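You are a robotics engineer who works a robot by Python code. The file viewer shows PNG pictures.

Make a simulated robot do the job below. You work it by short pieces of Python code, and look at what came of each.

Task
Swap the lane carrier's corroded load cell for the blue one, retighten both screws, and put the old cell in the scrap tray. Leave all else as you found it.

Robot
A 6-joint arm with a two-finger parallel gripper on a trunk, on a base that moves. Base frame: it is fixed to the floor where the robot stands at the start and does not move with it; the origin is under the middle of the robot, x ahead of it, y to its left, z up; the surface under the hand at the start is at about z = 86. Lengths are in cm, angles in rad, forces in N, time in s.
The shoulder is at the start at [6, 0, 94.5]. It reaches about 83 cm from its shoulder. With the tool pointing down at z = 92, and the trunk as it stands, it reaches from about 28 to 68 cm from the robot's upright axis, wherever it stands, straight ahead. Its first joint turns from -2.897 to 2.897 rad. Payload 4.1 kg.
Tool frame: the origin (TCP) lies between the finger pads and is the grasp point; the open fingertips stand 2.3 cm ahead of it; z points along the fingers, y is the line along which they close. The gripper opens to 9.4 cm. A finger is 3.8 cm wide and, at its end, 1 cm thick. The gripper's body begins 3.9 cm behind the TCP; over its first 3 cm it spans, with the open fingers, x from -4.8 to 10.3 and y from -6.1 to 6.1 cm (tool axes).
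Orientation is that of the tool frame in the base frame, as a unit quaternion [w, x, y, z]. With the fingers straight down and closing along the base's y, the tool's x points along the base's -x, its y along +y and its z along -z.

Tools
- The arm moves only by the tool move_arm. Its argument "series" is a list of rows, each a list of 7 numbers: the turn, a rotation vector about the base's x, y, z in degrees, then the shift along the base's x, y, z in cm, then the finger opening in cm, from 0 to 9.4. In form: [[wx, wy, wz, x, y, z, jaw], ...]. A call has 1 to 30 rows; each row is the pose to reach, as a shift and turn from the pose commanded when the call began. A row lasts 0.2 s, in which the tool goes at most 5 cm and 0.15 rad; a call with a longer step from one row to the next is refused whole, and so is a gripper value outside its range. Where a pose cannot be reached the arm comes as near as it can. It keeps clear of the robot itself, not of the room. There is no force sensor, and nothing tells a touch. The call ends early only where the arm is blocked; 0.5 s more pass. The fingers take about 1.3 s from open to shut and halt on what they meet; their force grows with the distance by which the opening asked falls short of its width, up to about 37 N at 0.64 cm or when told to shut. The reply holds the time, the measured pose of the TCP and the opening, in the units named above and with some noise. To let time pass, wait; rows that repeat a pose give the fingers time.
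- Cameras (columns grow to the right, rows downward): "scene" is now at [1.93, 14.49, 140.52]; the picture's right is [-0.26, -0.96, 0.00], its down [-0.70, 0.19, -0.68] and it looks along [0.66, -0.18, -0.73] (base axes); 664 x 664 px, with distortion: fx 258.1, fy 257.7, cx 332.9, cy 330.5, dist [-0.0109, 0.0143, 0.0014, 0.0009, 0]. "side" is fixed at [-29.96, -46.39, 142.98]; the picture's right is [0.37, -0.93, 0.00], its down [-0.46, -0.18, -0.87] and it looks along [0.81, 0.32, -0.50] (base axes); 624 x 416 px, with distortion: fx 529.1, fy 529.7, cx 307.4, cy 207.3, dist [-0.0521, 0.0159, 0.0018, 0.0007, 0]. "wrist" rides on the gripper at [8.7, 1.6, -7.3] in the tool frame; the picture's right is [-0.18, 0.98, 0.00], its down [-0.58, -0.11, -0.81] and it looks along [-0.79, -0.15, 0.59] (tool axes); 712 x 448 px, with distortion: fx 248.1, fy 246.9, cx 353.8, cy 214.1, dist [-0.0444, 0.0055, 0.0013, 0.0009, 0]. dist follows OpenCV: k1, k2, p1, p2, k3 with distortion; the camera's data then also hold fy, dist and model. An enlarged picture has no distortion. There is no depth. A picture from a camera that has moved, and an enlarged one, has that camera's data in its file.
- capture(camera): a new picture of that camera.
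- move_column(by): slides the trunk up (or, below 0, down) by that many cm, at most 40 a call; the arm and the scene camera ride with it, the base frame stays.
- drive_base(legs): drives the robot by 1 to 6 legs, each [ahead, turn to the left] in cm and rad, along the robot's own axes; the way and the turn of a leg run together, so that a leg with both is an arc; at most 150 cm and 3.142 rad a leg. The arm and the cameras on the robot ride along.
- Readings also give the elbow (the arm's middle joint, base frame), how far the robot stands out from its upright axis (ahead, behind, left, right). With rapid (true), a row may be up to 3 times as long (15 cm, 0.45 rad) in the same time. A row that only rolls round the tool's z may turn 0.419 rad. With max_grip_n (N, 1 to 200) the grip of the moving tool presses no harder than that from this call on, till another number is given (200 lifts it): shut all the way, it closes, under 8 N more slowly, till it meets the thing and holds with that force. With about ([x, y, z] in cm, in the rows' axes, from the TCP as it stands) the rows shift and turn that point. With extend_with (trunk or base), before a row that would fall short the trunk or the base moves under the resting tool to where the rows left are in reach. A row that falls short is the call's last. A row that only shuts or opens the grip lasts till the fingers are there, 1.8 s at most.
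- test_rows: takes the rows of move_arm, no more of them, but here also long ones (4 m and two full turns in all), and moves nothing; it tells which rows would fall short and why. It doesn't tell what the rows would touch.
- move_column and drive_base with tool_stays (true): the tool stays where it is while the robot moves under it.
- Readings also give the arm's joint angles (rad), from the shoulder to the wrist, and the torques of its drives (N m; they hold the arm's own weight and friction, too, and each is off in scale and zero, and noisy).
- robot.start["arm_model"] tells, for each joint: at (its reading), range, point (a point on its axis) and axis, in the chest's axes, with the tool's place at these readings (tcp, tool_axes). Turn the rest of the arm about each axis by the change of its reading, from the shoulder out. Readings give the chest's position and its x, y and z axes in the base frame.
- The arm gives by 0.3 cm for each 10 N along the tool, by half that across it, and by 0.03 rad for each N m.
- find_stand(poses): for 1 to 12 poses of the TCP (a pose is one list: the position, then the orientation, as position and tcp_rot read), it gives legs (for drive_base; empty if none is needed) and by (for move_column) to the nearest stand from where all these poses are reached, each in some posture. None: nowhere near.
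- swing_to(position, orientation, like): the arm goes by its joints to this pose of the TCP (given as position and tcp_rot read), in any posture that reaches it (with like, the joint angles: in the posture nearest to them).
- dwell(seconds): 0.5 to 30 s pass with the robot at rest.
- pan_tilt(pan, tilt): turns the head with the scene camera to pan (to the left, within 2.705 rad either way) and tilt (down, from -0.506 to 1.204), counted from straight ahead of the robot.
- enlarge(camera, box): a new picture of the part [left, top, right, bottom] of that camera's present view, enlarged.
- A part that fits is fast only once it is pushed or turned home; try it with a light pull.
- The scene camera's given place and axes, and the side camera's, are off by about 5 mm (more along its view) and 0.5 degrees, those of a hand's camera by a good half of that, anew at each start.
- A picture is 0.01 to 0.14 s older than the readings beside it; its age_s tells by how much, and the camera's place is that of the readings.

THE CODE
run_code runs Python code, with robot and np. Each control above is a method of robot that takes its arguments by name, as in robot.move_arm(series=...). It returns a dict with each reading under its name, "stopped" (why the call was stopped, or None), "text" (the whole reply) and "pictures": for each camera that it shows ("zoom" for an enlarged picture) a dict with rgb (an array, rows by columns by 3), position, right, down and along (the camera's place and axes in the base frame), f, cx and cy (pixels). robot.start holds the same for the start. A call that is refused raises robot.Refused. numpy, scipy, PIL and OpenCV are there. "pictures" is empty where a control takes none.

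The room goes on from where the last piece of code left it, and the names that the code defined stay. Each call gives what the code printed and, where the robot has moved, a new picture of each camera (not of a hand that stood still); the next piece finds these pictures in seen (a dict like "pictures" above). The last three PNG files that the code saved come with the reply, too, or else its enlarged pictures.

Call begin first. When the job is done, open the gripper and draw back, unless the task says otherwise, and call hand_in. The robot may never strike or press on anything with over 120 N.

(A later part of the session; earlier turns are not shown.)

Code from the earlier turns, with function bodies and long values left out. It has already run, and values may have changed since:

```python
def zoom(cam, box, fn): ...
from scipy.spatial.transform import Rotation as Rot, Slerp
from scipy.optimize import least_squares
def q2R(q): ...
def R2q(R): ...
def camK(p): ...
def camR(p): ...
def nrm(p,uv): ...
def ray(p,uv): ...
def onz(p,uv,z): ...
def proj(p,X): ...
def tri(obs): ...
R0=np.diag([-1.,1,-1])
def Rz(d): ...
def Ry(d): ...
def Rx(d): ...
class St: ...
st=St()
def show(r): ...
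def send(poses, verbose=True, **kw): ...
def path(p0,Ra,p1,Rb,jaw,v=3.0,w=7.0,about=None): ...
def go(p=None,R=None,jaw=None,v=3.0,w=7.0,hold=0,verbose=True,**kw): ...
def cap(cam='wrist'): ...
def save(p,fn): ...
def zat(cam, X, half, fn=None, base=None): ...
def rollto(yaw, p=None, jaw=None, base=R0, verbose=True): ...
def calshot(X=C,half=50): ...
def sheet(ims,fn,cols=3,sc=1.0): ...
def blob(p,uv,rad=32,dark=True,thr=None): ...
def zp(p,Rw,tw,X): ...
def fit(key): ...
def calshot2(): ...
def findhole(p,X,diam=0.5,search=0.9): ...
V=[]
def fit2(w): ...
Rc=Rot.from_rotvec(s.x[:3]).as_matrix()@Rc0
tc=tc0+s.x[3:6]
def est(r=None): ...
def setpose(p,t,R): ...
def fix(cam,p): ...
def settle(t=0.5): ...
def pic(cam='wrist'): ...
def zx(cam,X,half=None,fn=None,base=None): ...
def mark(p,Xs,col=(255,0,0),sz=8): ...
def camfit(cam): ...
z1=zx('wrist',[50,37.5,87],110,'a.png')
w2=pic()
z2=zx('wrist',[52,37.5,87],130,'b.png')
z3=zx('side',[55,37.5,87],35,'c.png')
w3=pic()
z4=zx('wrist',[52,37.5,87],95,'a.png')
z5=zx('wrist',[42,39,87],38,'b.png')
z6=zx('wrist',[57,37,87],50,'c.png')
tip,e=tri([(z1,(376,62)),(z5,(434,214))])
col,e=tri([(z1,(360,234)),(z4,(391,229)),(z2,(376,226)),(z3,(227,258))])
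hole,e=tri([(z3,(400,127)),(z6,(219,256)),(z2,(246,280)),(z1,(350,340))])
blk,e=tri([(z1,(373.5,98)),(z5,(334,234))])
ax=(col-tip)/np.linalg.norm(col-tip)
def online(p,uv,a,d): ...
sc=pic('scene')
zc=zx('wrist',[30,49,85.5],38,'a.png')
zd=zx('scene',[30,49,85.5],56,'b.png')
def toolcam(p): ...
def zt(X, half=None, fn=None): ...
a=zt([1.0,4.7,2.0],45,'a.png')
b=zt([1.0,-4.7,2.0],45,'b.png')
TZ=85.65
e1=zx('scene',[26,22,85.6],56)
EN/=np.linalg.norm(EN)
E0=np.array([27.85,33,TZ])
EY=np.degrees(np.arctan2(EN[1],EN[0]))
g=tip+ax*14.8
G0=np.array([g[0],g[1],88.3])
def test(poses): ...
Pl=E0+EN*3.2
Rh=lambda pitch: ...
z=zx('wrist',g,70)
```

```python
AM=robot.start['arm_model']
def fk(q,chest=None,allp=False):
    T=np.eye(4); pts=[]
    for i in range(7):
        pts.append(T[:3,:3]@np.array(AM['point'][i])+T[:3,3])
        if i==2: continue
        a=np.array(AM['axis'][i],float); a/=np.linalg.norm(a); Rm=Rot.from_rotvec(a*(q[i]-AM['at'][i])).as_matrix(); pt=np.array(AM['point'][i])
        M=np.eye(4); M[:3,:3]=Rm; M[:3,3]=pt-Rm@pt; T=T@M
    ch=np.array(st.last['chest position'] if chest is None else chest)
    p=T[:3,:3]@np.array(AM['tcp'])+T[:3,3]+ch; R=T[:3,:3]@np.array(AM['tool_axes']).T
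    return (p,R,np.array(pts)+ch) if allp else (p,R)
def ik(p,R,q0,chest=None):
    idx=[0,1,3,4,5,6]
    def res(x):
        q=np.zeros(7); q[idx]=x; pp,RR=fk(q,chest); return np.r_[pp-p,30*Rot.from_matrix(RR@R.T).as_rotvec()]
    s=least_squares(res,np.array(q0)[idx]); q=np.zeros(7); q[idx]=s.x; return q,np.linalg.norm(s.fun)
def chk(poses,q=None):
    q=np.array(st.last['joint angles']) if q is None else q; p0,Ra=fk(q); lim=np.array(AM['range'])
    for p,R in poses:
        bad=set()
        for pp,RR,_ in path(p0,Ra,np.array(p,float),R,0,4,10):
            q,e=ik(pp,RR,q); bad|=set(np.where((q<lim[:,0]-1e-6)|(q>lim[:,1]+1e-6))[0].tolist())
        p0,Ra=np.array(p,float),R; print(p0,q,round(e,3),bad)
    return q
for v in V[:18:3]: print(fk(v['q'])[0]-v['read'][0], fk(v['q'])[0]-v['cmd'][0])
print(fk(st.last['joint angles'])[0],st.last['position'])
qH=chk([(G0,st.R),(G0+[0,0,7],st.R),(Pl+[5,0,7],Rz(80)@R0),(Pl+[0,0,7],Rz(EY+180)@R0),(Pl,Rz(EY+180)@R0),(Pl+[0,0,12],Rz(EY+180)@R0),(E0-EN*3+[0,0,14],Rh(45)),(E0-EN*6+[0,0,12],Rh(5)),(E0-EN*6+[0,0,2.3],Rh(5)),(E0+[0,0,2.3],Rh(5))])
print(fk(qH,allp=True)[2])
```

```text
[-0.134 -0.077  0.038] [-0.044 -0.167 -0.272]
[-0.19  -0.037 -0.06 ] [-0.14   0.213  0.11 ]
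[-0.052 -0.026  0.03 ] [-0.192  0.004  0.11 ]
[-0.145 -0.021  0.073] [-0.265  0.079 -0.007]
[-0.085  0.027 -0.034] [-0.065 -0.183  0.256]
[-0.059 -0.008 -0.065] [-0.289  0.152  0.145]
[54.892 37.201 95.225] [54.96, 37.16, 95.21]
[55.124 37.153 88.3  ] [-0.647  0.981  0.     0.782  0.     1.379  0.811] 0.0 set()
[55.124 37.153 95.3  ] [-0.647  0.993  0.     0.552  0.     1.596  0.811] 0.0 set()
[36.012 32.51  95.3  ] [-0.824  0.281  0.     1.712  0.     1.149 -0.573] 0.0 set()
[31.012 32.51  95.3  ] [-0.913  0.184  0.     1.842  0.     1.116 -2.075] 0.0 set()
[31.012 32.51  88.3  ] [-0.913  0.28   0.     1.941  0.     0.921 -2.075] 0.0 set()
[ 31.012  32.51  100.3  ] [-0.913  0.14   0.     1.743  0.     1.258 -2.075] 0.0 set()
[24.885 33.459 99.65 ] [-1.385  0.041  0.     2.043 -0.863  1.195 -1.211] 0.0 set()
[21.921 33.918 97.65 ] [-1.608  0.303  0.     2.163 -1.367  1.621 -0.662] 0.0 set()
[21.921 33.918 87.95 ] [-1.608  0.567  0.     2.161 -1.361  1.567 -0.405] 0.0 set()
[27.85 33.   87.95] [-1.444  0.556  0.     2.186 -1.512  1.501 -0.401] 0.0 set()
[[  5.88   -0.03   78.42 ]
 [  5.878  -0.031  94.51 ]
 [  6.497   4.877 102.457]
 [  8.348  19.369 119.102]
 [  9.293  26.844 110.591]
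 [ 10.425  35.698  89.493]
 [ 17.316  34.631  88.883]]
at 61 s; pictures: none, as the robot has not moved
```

```python
G0=G0+[0,-0.15,0]
go(G0+[0,0,2],Rz(-10.3)@R0,v=2); st.yaw=-10.3
go(G0,v=0.7,hold=1); settle(); show(st.last)
go(jaw=0,max_grip_n=25); settle(); show(st.last)
z=zt([0,0,1],110,'a.png'); GRAB0=dict(p=est()[0],R=est()[1],cmd=st.p.copy(),pic=z)
```

```text
t 62.0 pos [55.05 37.03 90.27] err [-0.074  0.027 -0.03 ] rerr [ 0.218 -0.135 -0.027] open 6.03 stop None
   q [-0.648  0.949  0.     0.777  0.     1.412  0.827] tau [ -0.24 -22.78   0.41  -7.26   0.07   0.05  -0.09]
t 63.0 pos [55.07 37.1  88.3 ] err [-0.054  0.097  0.   ] rerr [ 0.104 -0.124 -0.027] open 6.03 stop None
   q [-0.646  0.965  0.     0.808  0.     1.365  0.826] tau [ -0.23 -23.92   0.49  -7.35   0.08   0.07  -0.08]
t 63.5 pos [55.1  37.01 88.37] err [-0.024  0.007  0.07 ] rerr [ 0.218 -0.135 -0.027] open 6.03 stop None
   q [-0.646  0.963  0.     0.808  0.     1.365  0.826] tau [ -0.31 -23.42   0.53  -7.18   0.08   0.09  -0.06]
t 65.7 pos [55.15 36.99 88.38] err [ 0.026 -0.013  0.08 ] rerr [ 0.104 -0.124 -0.027] open 3.3 stop None
   q [-0.646  0.967  0.     0.803  0.     1.368  0.826] tau [ -0.53 -22.48   0.51  -7.38   0.11   0.09  -0.05]
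t 66.2 pos [55.15 36.99 88.38] err [ 0.026 -0.013  0.08 ] rerr [ 0.104 -0.124 -0.027] open 3.3 stop None
   q [-0.646  0.967  0.     0.803  0.     1.368  0.826] tau [ -0.45 -22.88   0.45  -7.17   0.14   0.05  -0.06]
at 66 s; pictures: scene, wrist, side, a.png
```

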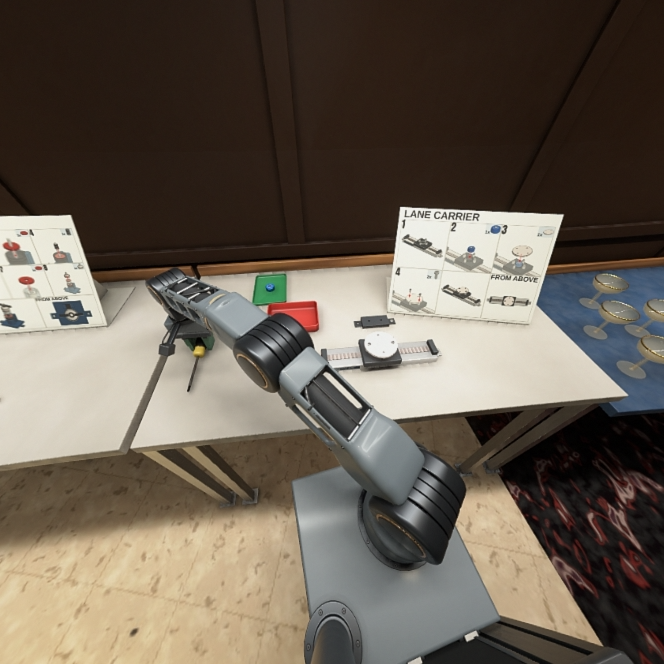

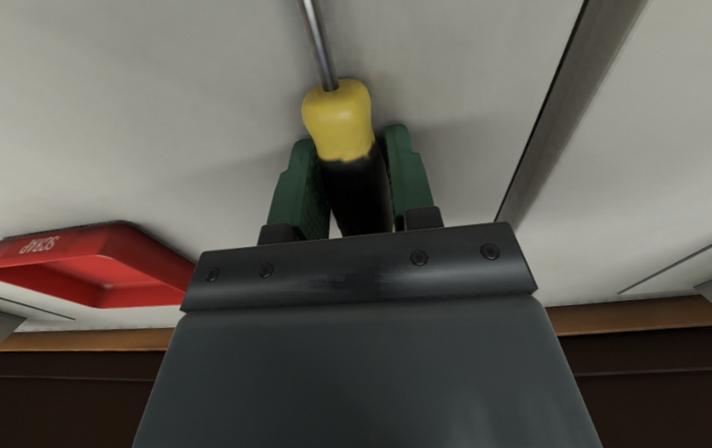

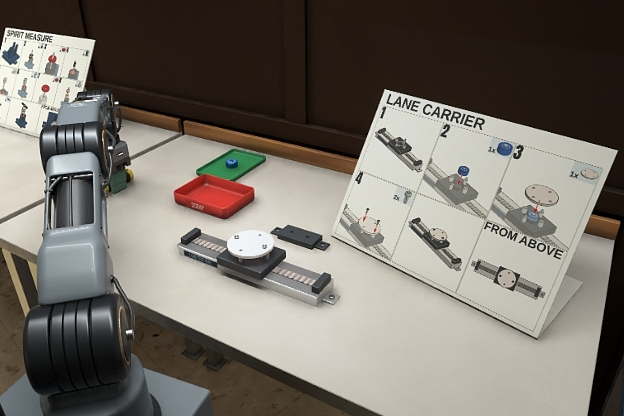

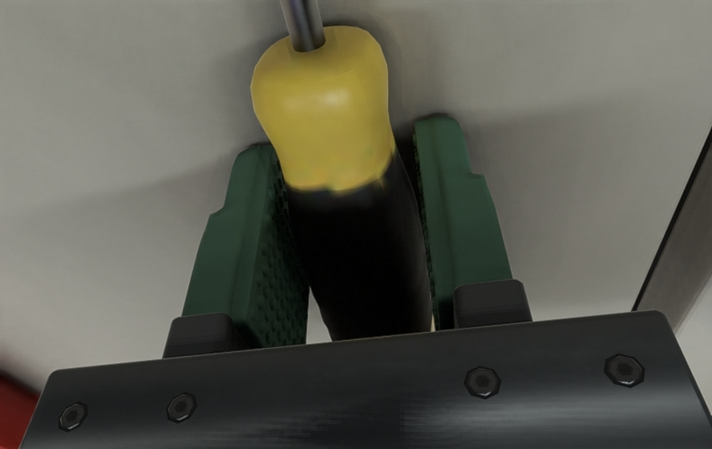

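```python
go(G0+[0,0,7],v=1.5); settle(); z=zt([0,0,1],110,'a.png')
go([40,33,96],v=2.5)
rollto(EY+180)
Pl=E0+EN*3.2; Pl[2]=88.3
go(Pl+[0,0,2],v=2); settle(); z=zt([0,0,1],110,'b.png')
z=zx('scene',Pl,90,'c.png')
```

```text
t 67.6 pos [54.98 37.12 95.53] err [-0.144  0.117  0.23 ] rerr [ 0.094 -0.239 -0.027] open 3.3 stop None
   q [-0.648  0.969  0.     0.59   0.     1.58   0.827] tau [ -0.56 -23.13   0.56  -7.33   0.07   0.13  -0.04]
t 69.9 pos [40.05 32.92 95.98] err [ 0.05 -0.08 -0.02] rerr [ 0.094 -0.239 -0.027] open 3.3 stop None
   q [-0.771  0.368  0.     1.569 -0.002  1.201  0.951] tau [  0.2  -16.02   0.45  -7.46   0.16   0.16  -0.12]
t 72.7 pos [39.82 32.97 95.98] err [-0.18 -0.03 -0.02] rerr [-0.246 -0.211  0.199] open 3.3 stop None
   q [-0.775  0.363  0.     1.569 -0.005  1.21  -2.213] tau [ -0.69 -16.27   0.67  -7.    -0.05  -0.01  -0.05]
t 74.2 pos [30.92 32.54 90.2 ] err [-0.092  0.03  -0.1  ] rerr [-0.246 -0.211 -0.03 ] open 3.3 stop None
   q [-0.922  0.243  0.     1.923 -0.007  0.976 -2.063] tau [  0.35 -13.91   0.38  -6.85   0.1    0.12  -0.14]
at 75 s; pictures: scene, wrist, side, a.png, b.png, c.png
```

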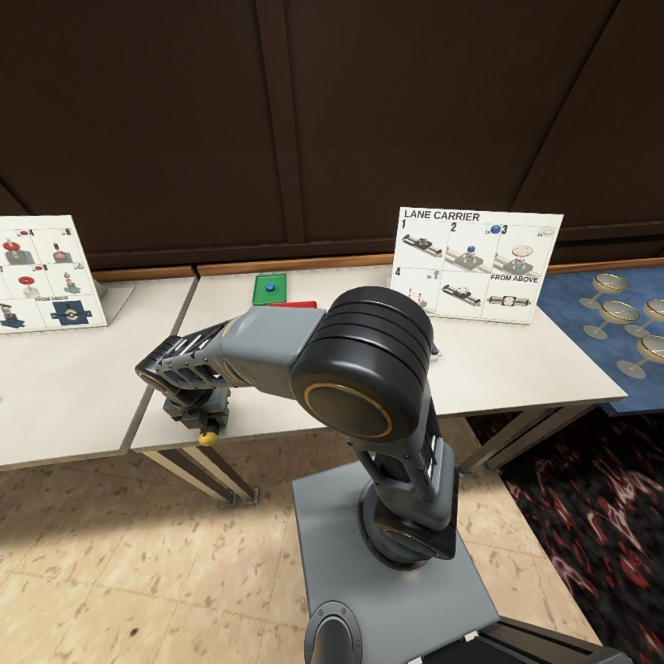

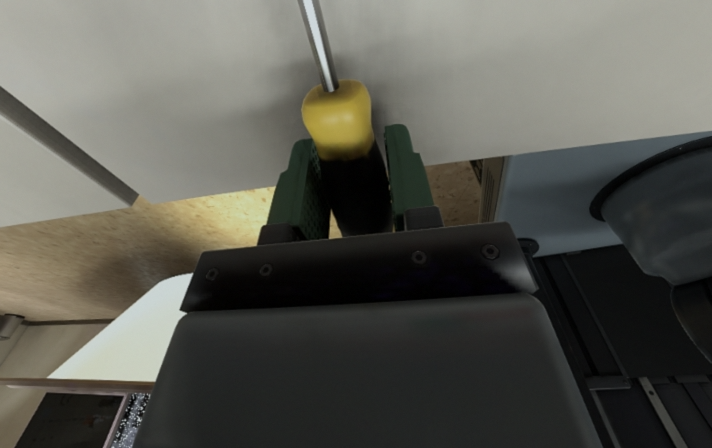

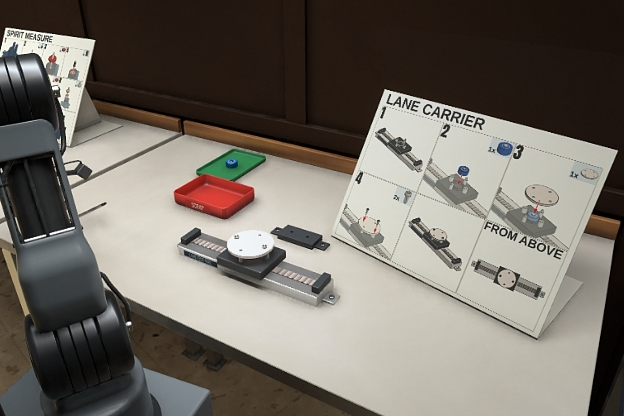

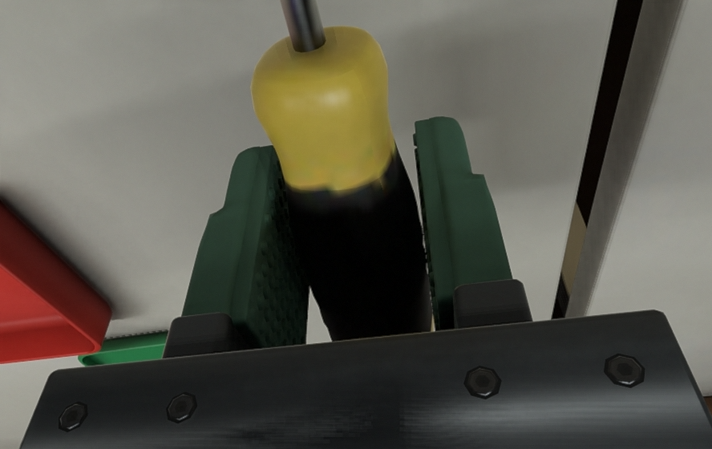

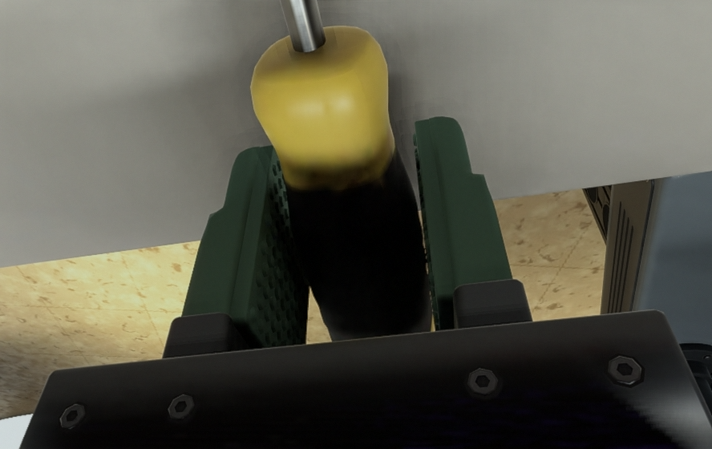

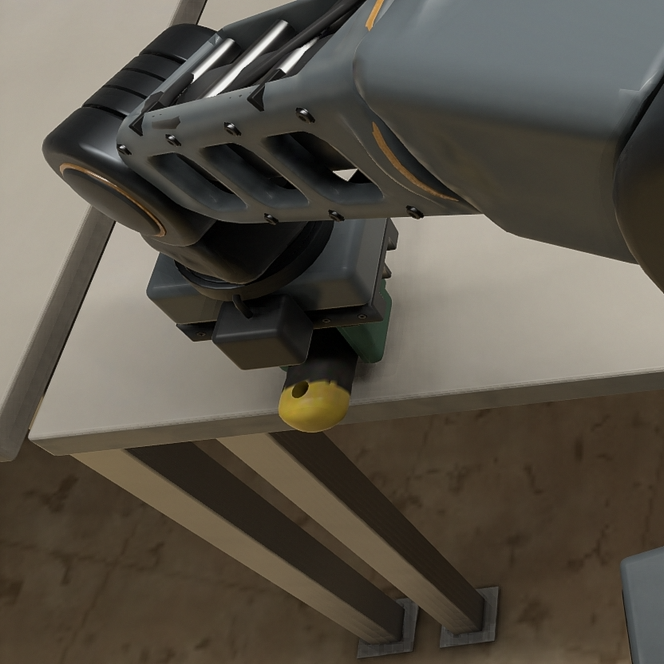

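```python
z=zt([0,0,1],110)
for uv in [(0,267),(200,240),(500,197),(711,170)]: P=onz(z,uv,TZ); print(P,(P-E0)@EN)
go(Pl+[0,0,0.0],v=0.5,hold=1); settle(); show(st.last)
go(jaw=3.7,hold=2); settle(); zt([0,0,1],110,'a.png')
go(jaw=5.5,hold=2); settle(1.0); zt([0,0,1],110,'b.png')
```

```text
[30.215 47.513 85.65 ] 0.11586905463572839
[28.88  39.297 85.65 ] 0.05468167212299313
[27.274 28.693 85.65 ] 0.08972146517125468
[26.161 22.275 85.65 ] -0.028239049584358744
t 75.8 pos [31.04 32.61 88.46] err [0.028 0.1   0.16 ] rerr [-0.237 -0.097 -0.03 ] open 3.3 stop None
   q [-0.918  0.278  0.     1.941 -0.005  0.925 -2.066] tau [  0.34 -12.62   0.36  -4.91   0.08   0.05  -0.14]
t 76.3 pos [31.04 32.61 88.46] err [0.028 0.1   0.16 ] rerr [-0.123 -0.105 -0.03 ] open 3.3 stop None
   q [-0.918  0.276  0.     1.941 -0.005  0.925 -2.066] tau [ -0.12 -12.57   0.35  -5.14   0.01   0.18  -0.09]
t 77.7 pos [31.07 32.64 88.32] err [0.058 0.13  0.02 ] rerr [-0.123 -0.105 -0.03 ] open 3.7 stop None
   q [-0.918  0.278  0.     1.943 -0.005  0.922 -2.066] tau [ -0.4  -13.6    0.58  -6.13   0.05   0.1   -0.07]
t 79.6 pos [31.06 32.65 88.32] err [0.048 0.14  0.02 ] rerr [-0.123 -0.105 -0.03 ] open 5.5 stop None
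   q [-0.918  0.279  0.     1.943 -0.005  0.922 -2.066] tau [ -0.46 -13.61   0.41  -6.08   0.08   0.05  -0.06]
at 81 s; pictures: scene, wrist, side, a.png, b.png
```

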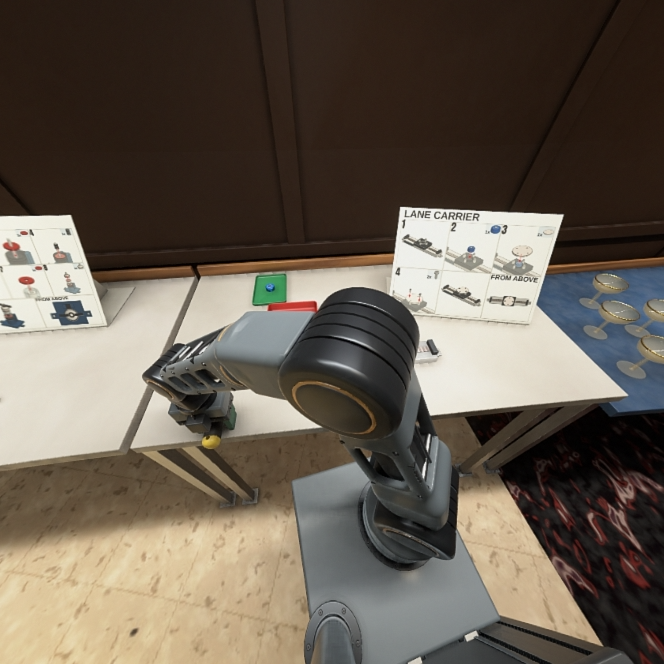

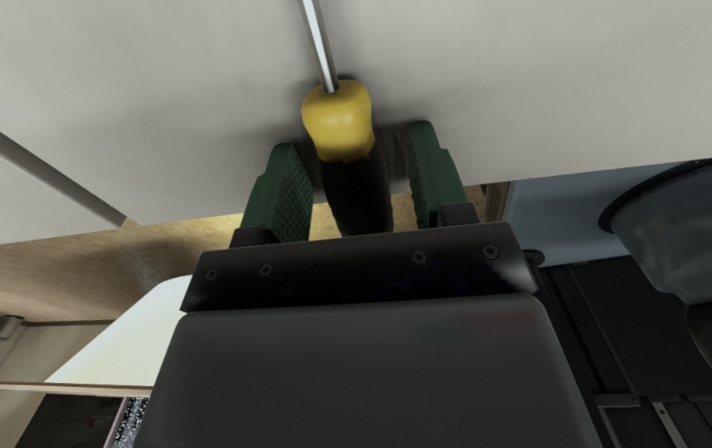

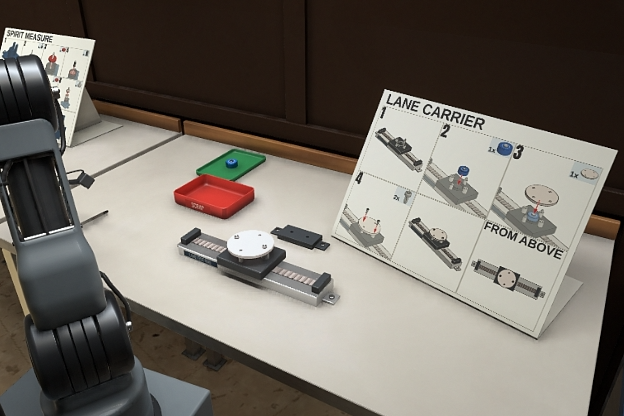

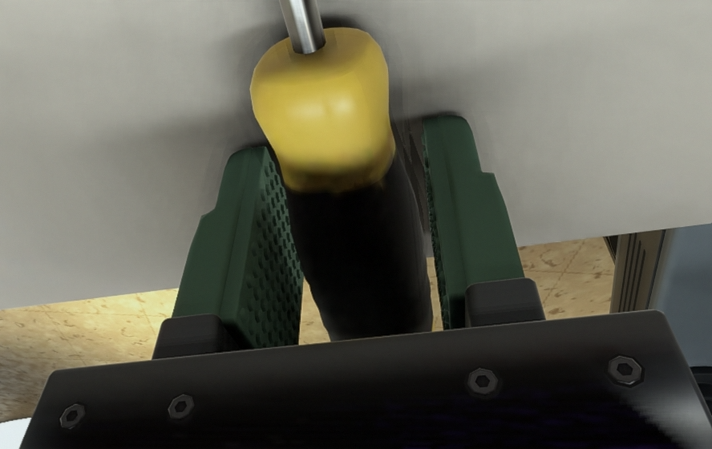

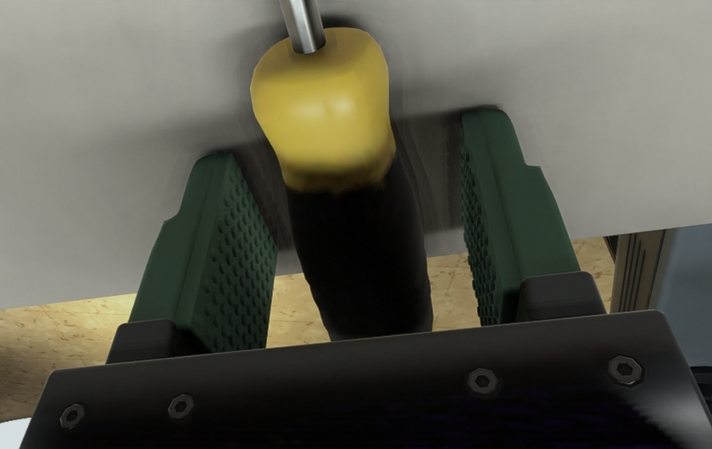

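```python
go(Pl+[0,0,12],v=2); settle(); wa=pic(); za=zx('wrist',Pl+EN*3,150)
go(E0-EN*3+[0,0,14],Rh(45),v=2,w=5); settle(); wb=pic(); zb=zx('wrist',Pl+EN*4,110,'a.png')
go(E0-EN*8+[0,0,9],Rh(5),v=2,w=5); settle(); wc=pic(); zc=zx('wrist',Pl+EN*4,110,'b.png')
zd=zx('scene',Pl+EN*4,70,'c.png')
```

```text
t 82.3 pos [ 30.97  32.51 100.27] err [-0.042 -0.    -0.03 ] rerr [-0.123 -0.105 -0.03 ] open 5.5 stop None
   q [-0.918  0.136  0.     1.751 -0.005  1.255 -2.068] tau [ -0.18 -12.07   0.45  -6.98   0.04   0.04  -0.05]
t 85.2 pos [24.8  33.38 99.9 ] err [-0.085 -0.079  0.25 ] rerr [-0.172 -0.041 -0.081] open 5.5 stop None
   q [-1.391  0.035  0.     2.042 -0.86   1.204 -1.213] tau [-0.67 -9.91  0.64 -6.81 -0.54  0.43 -0.09]
t 87.8 pos [19.85 34.24 94.84] err [-0.094  0.016  0.19 ] rerr [-0.055  0.047  0.033] open 5.5 stop None
   q [-1.669  0.384  0.     2.157 -1.316  1.639 -0.583] tau [ -0.47 -13.41   0.43  -4.6   -0.44   1.    -0.06]
at 88 s; pictures: scene, wrist, side, a.png, b.png, c.png
```

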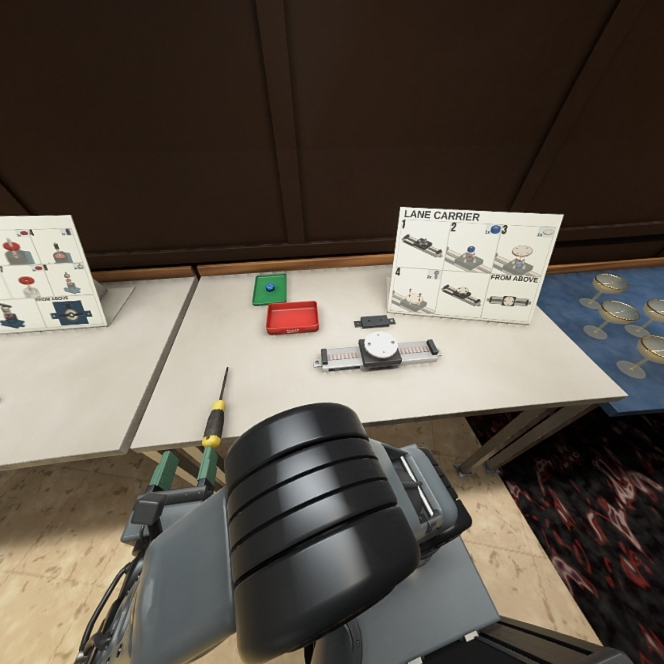

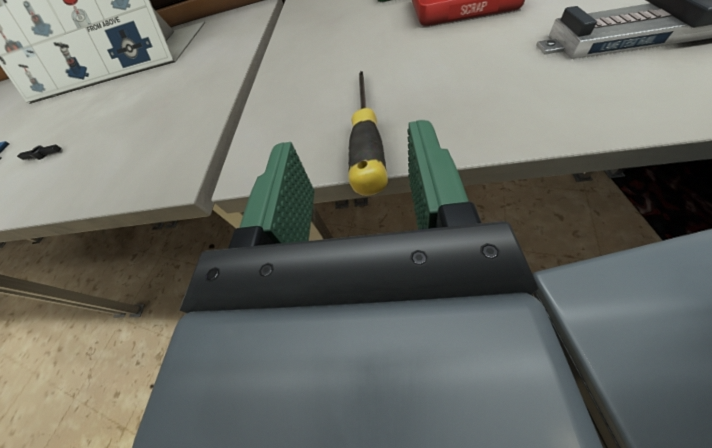

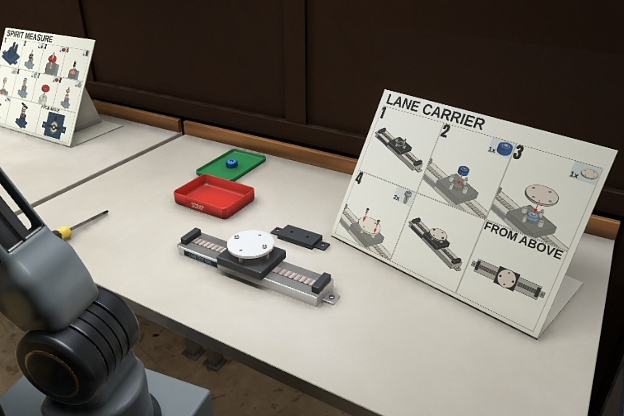

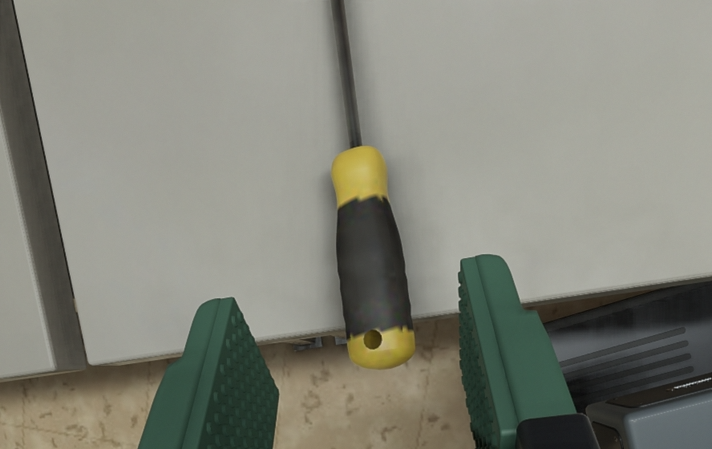

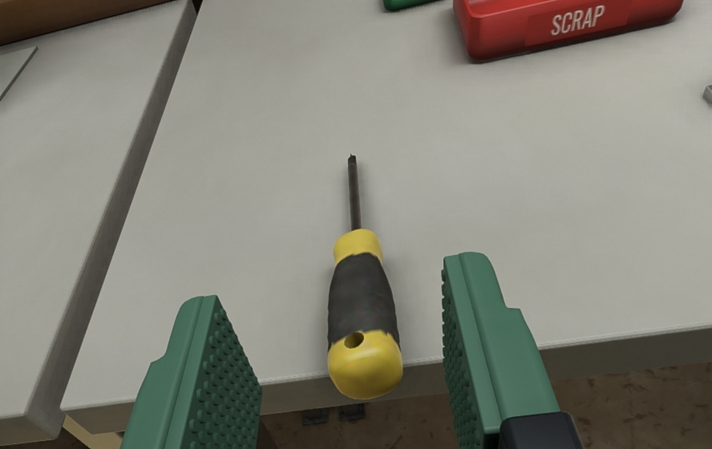

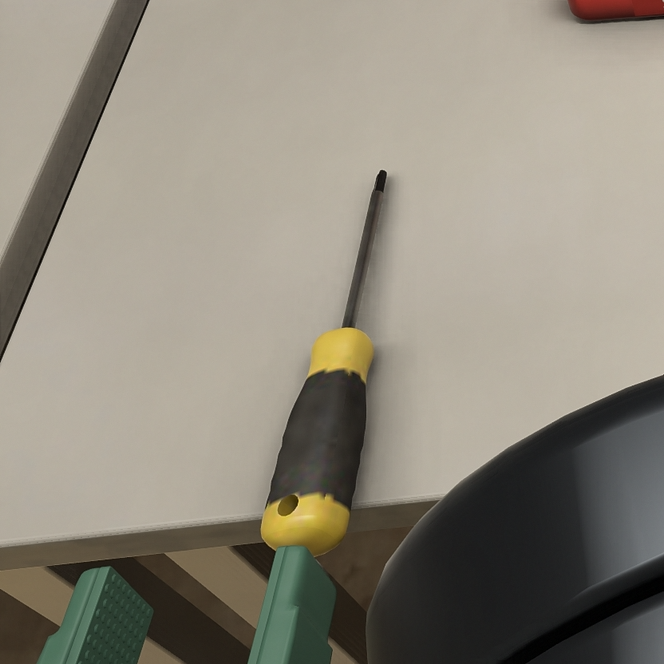

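```python
zs=zx('side',Pl+EN*12+[0,0,-2],None,'a.png')
print('tip',tri([(zc,(352,155)),(zd,(383,171))]), onz(zc,(352,155),86.3), onz(zd,(383,171),86.3))
for P,uvs,zz in [(zb,[(337.5,0)],86.45),(zb,[(356,146)],86.85),(zb,[(360,172)],86.92),(zb,[(370,255)],87.13),(zb,[(380,340)],87.38),(zc,[(365,362)],87.4),(zd,[(306,522)],87.4),(zd,[(343,352)],86.92)]:
    X=onz(P,uvs[0],zz); print(X,(X-E0)@EN,(X-E0)@np.cross([0,0,1],EN))
for uv in [(88,364),(300,339),(450,315),(711,277)]: X=onz(zb,uv,TZ); print('edge',X,(X-E0)@EN)
for uv in [(65,405),(300,376),(430,362),(711,325)]: X=onz(zc,uv,TZ); print('edge',X,(X-E0)@EN)
```

```text
tip (array([45.49 , 30.274, 86.548]), [np.float64(0.1389965951744411), np.float64(0.13899659517445995)]) [46.134 30.321 86.3  ] [45.583 30.217 86.3  ]
[42.508 30.884 86.45 ] 14.809105263560532 0.15232354977156337
[35.988 31.839 86.85 ] 8.219600853950105 0.09822363869957984
[34.784 31.982 86.92 ] 7.008123238905323 0.054791068225828576
[30.918 32.575 87.13 ] 3.096839339971983 0.0491222159224593
[26.837 33.211 87.38 ] -1.0329018149339657 0.05306876111851472
[27.079 33.153 87.4  ] -0.7851599184909096 0.03314275831112999
[26.681 32.952 87.4  ] -1.1479211814437866 -0.22617194576921912
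[34.745 31.804 86.92 ] 6.996926186843789 -0.1268298416042002
edge [30.526 49.979 85.65 ] 0.04585207150549131
edge [28.25  37.472 85.65 ] -0.2892631975763801
edge [27.12  29.484 85.65 ] -0.18351861796409363
edge [25.211 17.239 85.65 ] -0.19585719631496756
edge [30.932 49.659 85.65 ] 0.496418104165973
edge [28.734 36.464 85.65 ] 0.34293338894467995
edge [27.535 30.045 85.65 ] 0.14143243039234848
edge [25.627 17.723 85.65 ] 0.14097820423078478
at 88 s; pictures: a.png
```

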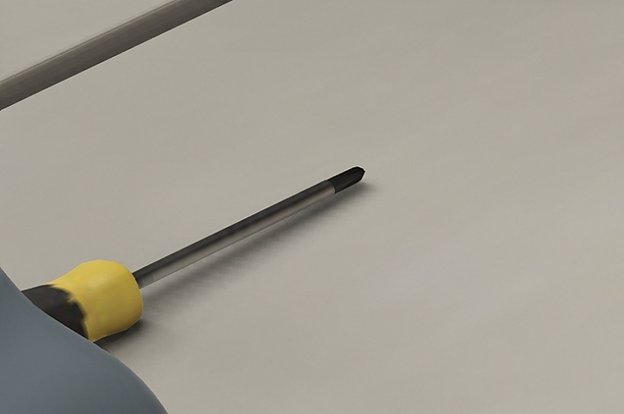

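```python
ET=np.cross([0,0,1],EN)
GH=E0+EN*0.15+ET*0.05; GH[2]=87.95
go(GH-EN*6.5+[0,0,0.3],Rh(5),v=2); 
go(GH-EN*2.8+[0,0,0.3],v=1); settle(); show(st.last); zt([0,0,1],110,'a.png')
go(GH+[0,0,0.2],v=0.5); settle(); show(st.last); z=zt([0,0,5],110,'b.png'); zx('scene',GH+EN*3,56,'c.png')
```

```text
t 89.5 pos [21.57 34.2  88.44] err [-0.012  0.179  0.19 ] rerr [-0.061 -0.037  0.039] open 5.5 stop None
   q [-1.621  0.559  0.     2.155 -1.349  1.574 -0.421] tau [ -0.54 -15.03   0.47  -3.27  -0.25   0.98  -0.13]
t 90.8 pos [25.08 33.5  88.32] err [-0.159  0.045  0.07 ] rerr [-0.049  0.124  0.039] open 5.5 stop None
   q [-1.522  0.548  0.     2.178 -1.44   1.531 -0.414] tau [ -0.62 -15.22   0.37  -3.16  -0.22   1.12  -0.07]
t 91.3 pos [25.07 33.5  88.33] err [-0.169  0.045  0.08 ] rerr [-0.049  0.124  0.039] open 5.5 stop None
   q [-1.522  0.548  0.     2.178 -1.44   1.531 -0.414] tau [ -0.35 -14.06   0.41  -3.3   -0.3    1.09  -0.1 ]
t 92.7 pos [27.84 33.17 88.27] err [-0.166  0.144  0.12 ] rerr [-0.055  0.047  0.033] open 5.5 stop None
   q [-1.447  0.546  0.     2.185 -1.508  1.501 -0.412] tau [ -0.49 -14.25   0.49  -2.93  -0.32   1.04  -0.05]
t 93.2 pos [27.79 33.17 88.26] err [-0.216  0.144  0.11 ] rerr [-0.047  0.046  0.194] open 5.5 stop None
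   q [-1.447  0.546  0.     2.185 -1.508  1.501 -0.412] tau [ -0.39 -14.56   0.4   -3.44  -0.27   1.09  -0.07]
at 93 s; pictures: scene, wrist, side, a.png, b.png, c.png
```

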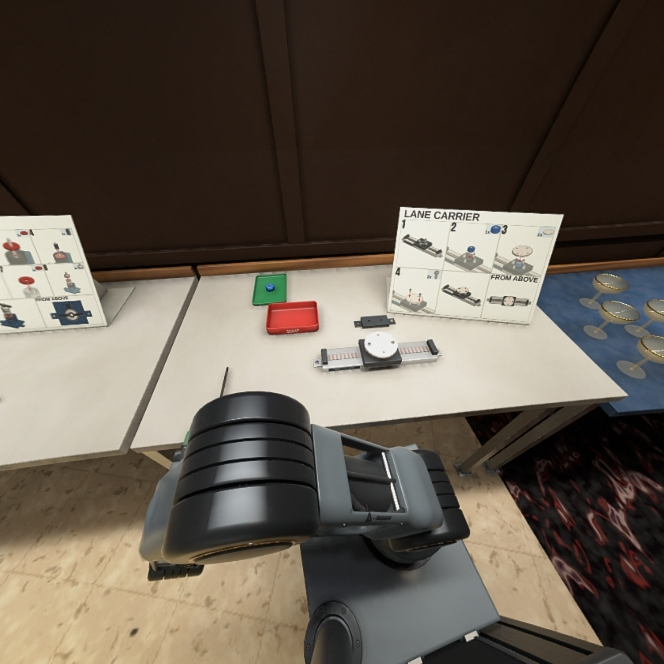

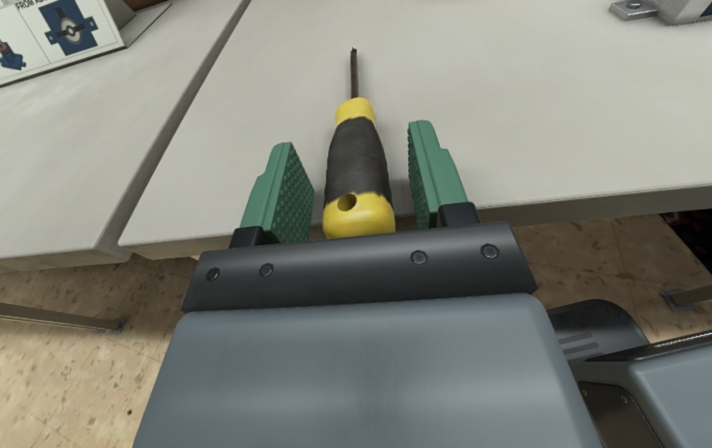

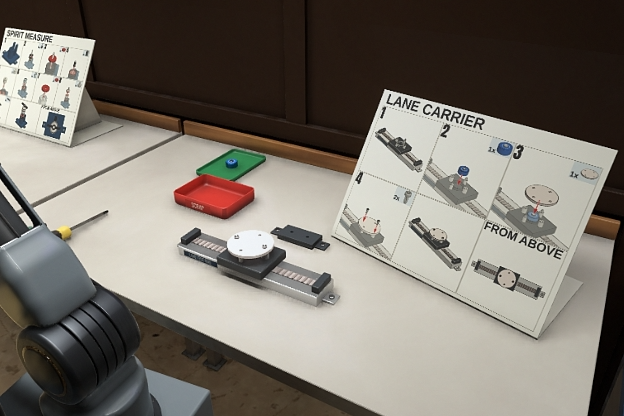

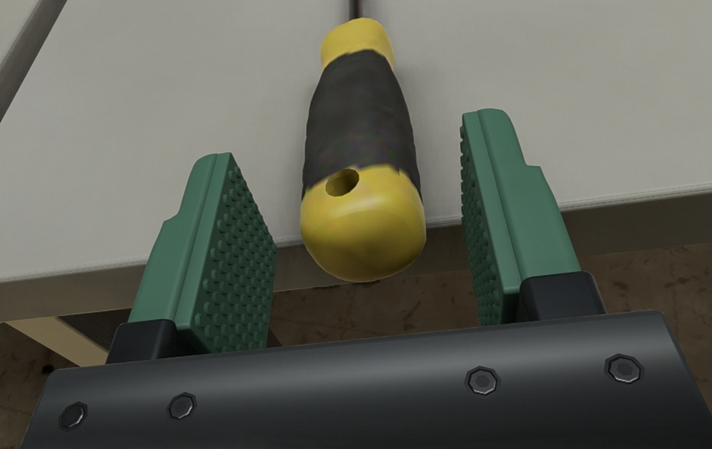

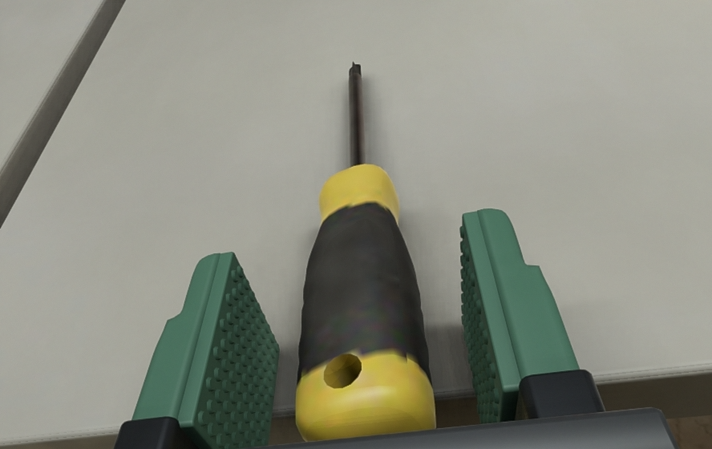

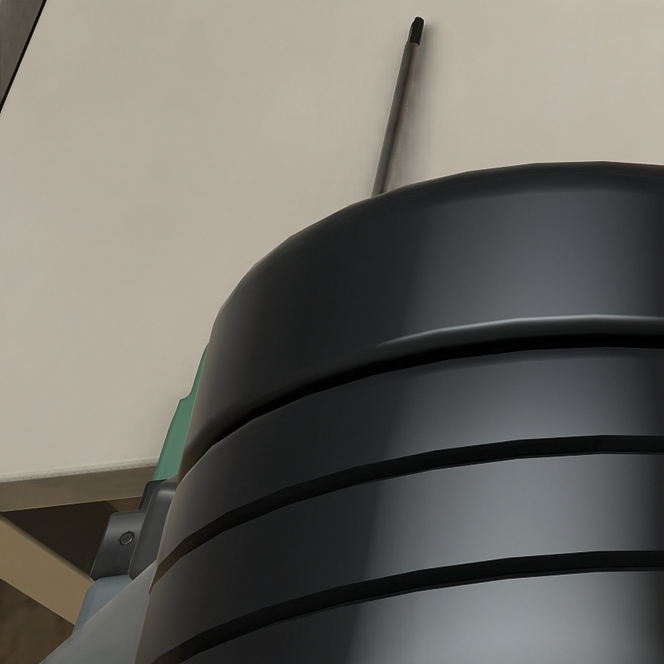

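```python
def tau(n=4):
    T=[]
    for i in range(n): T.append(settle()['joint torques'])
    return np.mean(T,0)
t0=tau(); print(t0)
for k in range(6):
    go(st.p-[0,0,0.1],verbose=False); t1=tau(2); print(st.p[2],st.last['position'],t1-t0)
    if t1[1]-t0[1]>1.5: break
z=zt([0,0,10],56); save(mark(toolcam(z),[[0,0,18],[0,0,8],[0,0,12]]),'a.png')
```

```text
[ -0.34  -14.538   0.488  -3.325  -0.297   1.08   -0.072]
88.05000000000001 [28.03, 33.11, 88.22] [ 0.055  0.118  0.057 -0.055 -0.008 -0.005 -0.003]
87.95000000000002 [28.13, 33.02, 88.04] [ 0.05  -0.152 -0.123  0.18   0.012 -0.015 -0.003]
87.85000000000002 [27.91, 33.15, 88.07] [-1.09   1.633  0.022  0.565  0.212 -0.715  0.012]
at 100 s; pictures: scene, wrist, side, a.png
```

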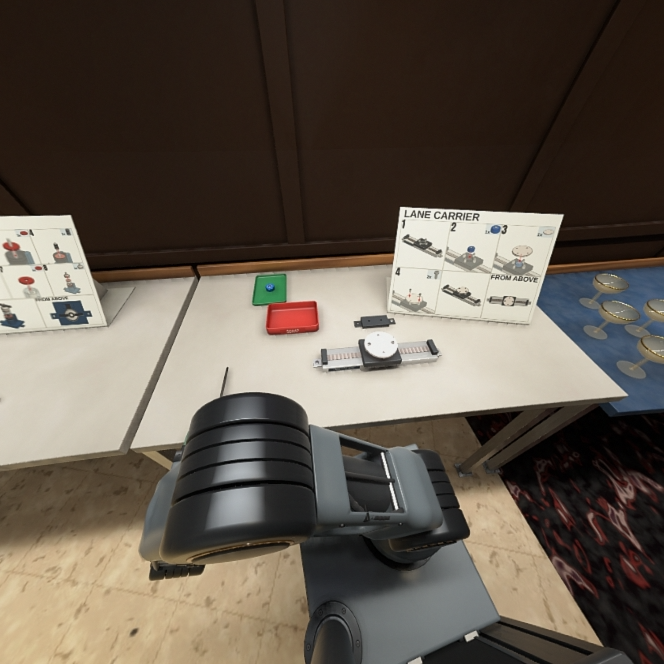

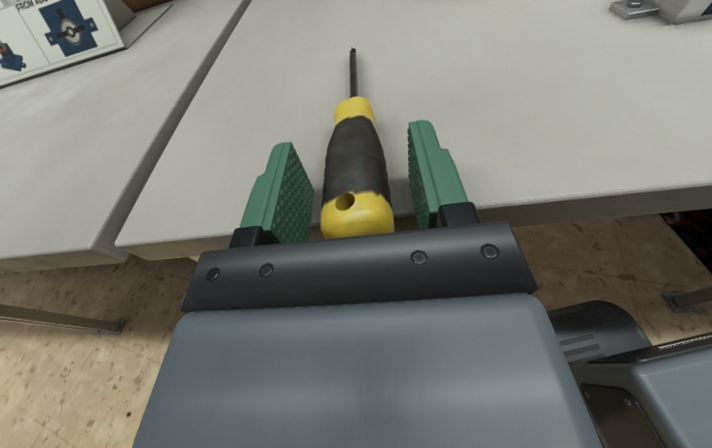

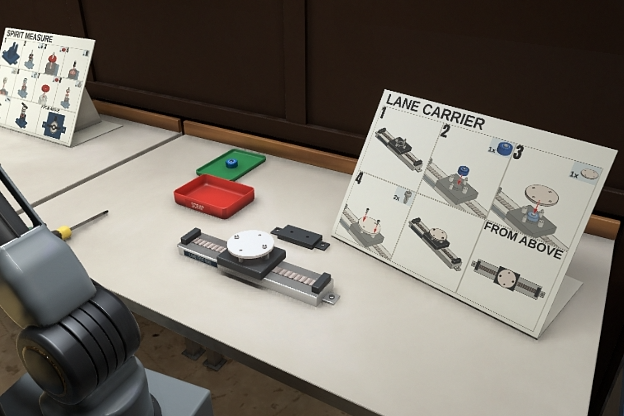

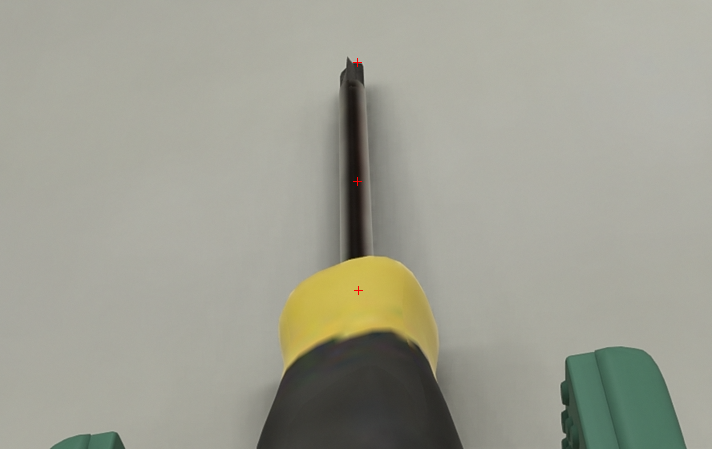

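```python
go(st.p+[0,0,0.13]); settle()
go(jaw=0,max_grip_n=20); settle(); go(jaw=0,max_grip_n=200,hold=2); settle(); show(st.last)
HG=dict(p=st.p.copy(),R=st.R.copy(),est=est())
z=zt([0,0,10],56); a=mark(toolcam(z),[[0,0,18],[0,0,8],[0,0,12]])
go(st.p+[0,0,4],v=1); settle(); z=zt([0,0,10],56); b=mark(toolcam(z),[[0,0,18],[0,0,8],[0,0,12]]); sheet([a,b],'a.png',2)
```

```text
t 100.5 pos [27.8  33.17 88.11] err [-0.206  0.144  0.13 ] rerr [-0.061 -0.037  0.039] open 5.5 stop None
   q [-1.449  0.552  0.     2.185 -1.508  1.503 -0.407] tau [ -0.71 -14.36   0.66  -3.13  -0.19   0.89  -0.16]
t 102.7 pos [27.77 33.15 88.12] err [-0.236  0.124  0.14 ] rerr [ 0.016 -0.043 -0.045] open 3.29 stop None
   q [-1.449  0.553  0.     2.183 -1.508  1.503 -0.407] tau [ -0.47 -13.78   0.35  -3.52  -0.24   1.02  -0.1 ]
t 103.9 pos [27.77 33.16 88.12] err [-0.236  0.134  0.14 ] rerr [ 0.016 -0.043 -0.045] open 3.32 stop None
   q [-1.449  0.553  0.     2.183 -1.508  1.503 -0.407] tau [ -0.52 -14.05   0.38  -3.3   -0.32   1.04  -0.13]
t 104.4 pos [27.77 33.16 88.12] err [-0.236  0.134  0.14 ] rerr [ 0.016 -0.043 -0.045] open 3.32 stop None
   q [-1.449  0.553  0.     2.183 -1.508  1.503 -0.407] tau [ -0.32 -14.29   0.4   -3.22  -0.31   0.97  -0.07]
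t 105.6 pos [28.09 33.05 92.02] err [0.084 0.024 0.04 ] rerr [-0.041  0.123  0.201] open 3.32 stop None
   q [-1.443  0.436  0.     2.196 -1.504  1.506 -0.511] tau [ -0.66 -13.65   0.64  -3.99  -0.46   1.28  -0.03]
at 106 s; pictures: scene, wrist, side, a.png
```

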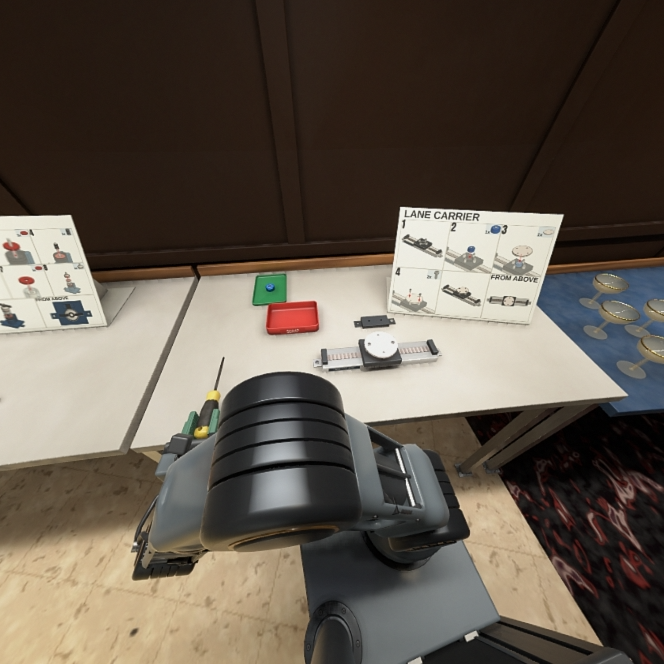

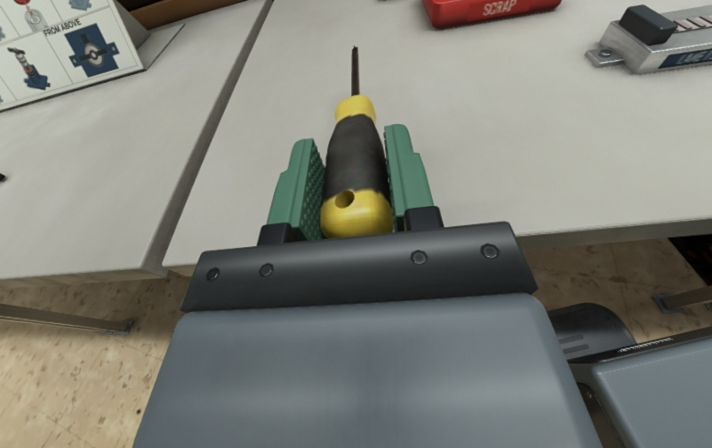

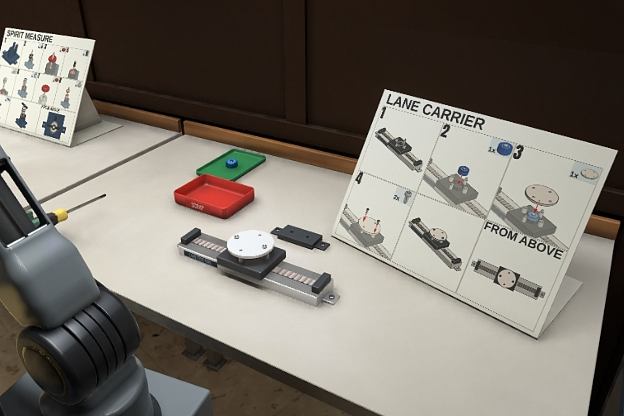

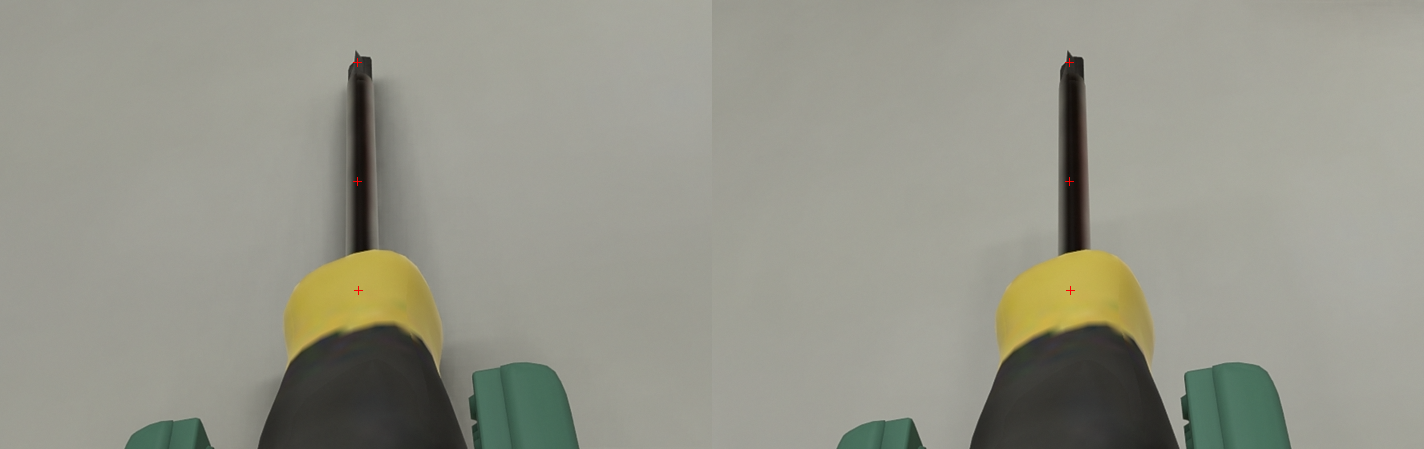

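```python
chk([([28,33,104],Rh(5)),([30,32,111],Rh(45)),([34,29,115],Rh(90)),([38,15,115],Rz(90)@R0),([38.8,-5,115],Rz(0)@R0)])
go([28,33,104],Rh(5),v=2.5); go([30,32,111],Rh(45),w=6); go([34,29,115],Rh(90),w=6); st.yaw=EY+180
rollto(90,[38,15,115]); rollto(0,[38.8,-5,114]); settle()
zx('side',[38.8,-5,95],None,'a.png'); zx('scene',[38.8,-5,95],None,'b.png'); zt([0,0,19],None,'c.png')
```

```text
[ 28.  33. 104.] [-1.44   0.148  0.     2.137 -1.49   1.531 -0.858] 0.0 set()
[ 30.  32. 111.] [-1.237 -0.048  0.     1.796 -0.801  1.319 -1.571] 0.0 set()
[ 34.  29. 115.] [-0.801  0.122  0.     1.328  0.     1.692 -2.187] 0.0 set()
[ 38.  15. 115.] [-0.437 -0.043  0.     1.517  0.     1.667 -1.133] 0.0 set()
[ 38.8  -5.  115. ] [ 0.15  -0.113  0.     1.589 -0.     1.665 -0.15 ] 0.0 set()
t 107.6 pos [ 28.13  33.01 104.06] err [0.13 0.01 0.06] rerr [0.036 0.118 0.117] open 3.32 stop None
   q [-1.442  0.145  0.     2.135 -1.487  1.531 -0.864] tau [ -0.76 -11.2    0.47  -5.89  -0.83   1.01  -0.03]
t 109.3 pos [ 29.73  31.98 111.12] err [-0.27 -0.02  0.12] rerr [ 0.091  0.045 -0.103] open 3.32 stop None
   q [-1.244 -0.054  0.     1.798 -0.799  1.325 -1.567] tau [-0.96 -9.47  0.48 -7.39 -0.76  0.15  0.  ]
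t 111.4 pos [ 33.81  29.1  115.11] err [-0.19  0.1   0.11] rerr [ 0.079 -0.466  0.199] open 3.32 stop None
   q [-0.808  0.115  0.     1.332 -0.005  1.689 -2.183] tau [ -0.87 -12.58   0.45  -6.89  -0.05  -0.03  -0.03]
t 114.0 pos [ 38.07  15.04 115.07] err [0.07 0.04 0.07] rerr [-0.324  0.    -0.324] open 3.32 stop None
   q [-0.443 -0.047  0.     1.518 -0.003  1.672 -1.126] tau [-0.7  -9.28  0.42 -7.62 -0.03  0.14  0.  ]
t 116.7 pos [ 38.85  -4.95 114.21] err [0.05 0.05 0.21] rerr [ 0.229 -0.115  0.   ] open 3.32 stop None
   q [ 0.155 -0.119  0.     1.62   0.005  1.641 -0.155] tau [-1.09 -8.2   0.43 -7.42  0.01  0.13 -0.04]
at 117 s; pictures: scene, wrist, side, a.png, b.png, c.png
```

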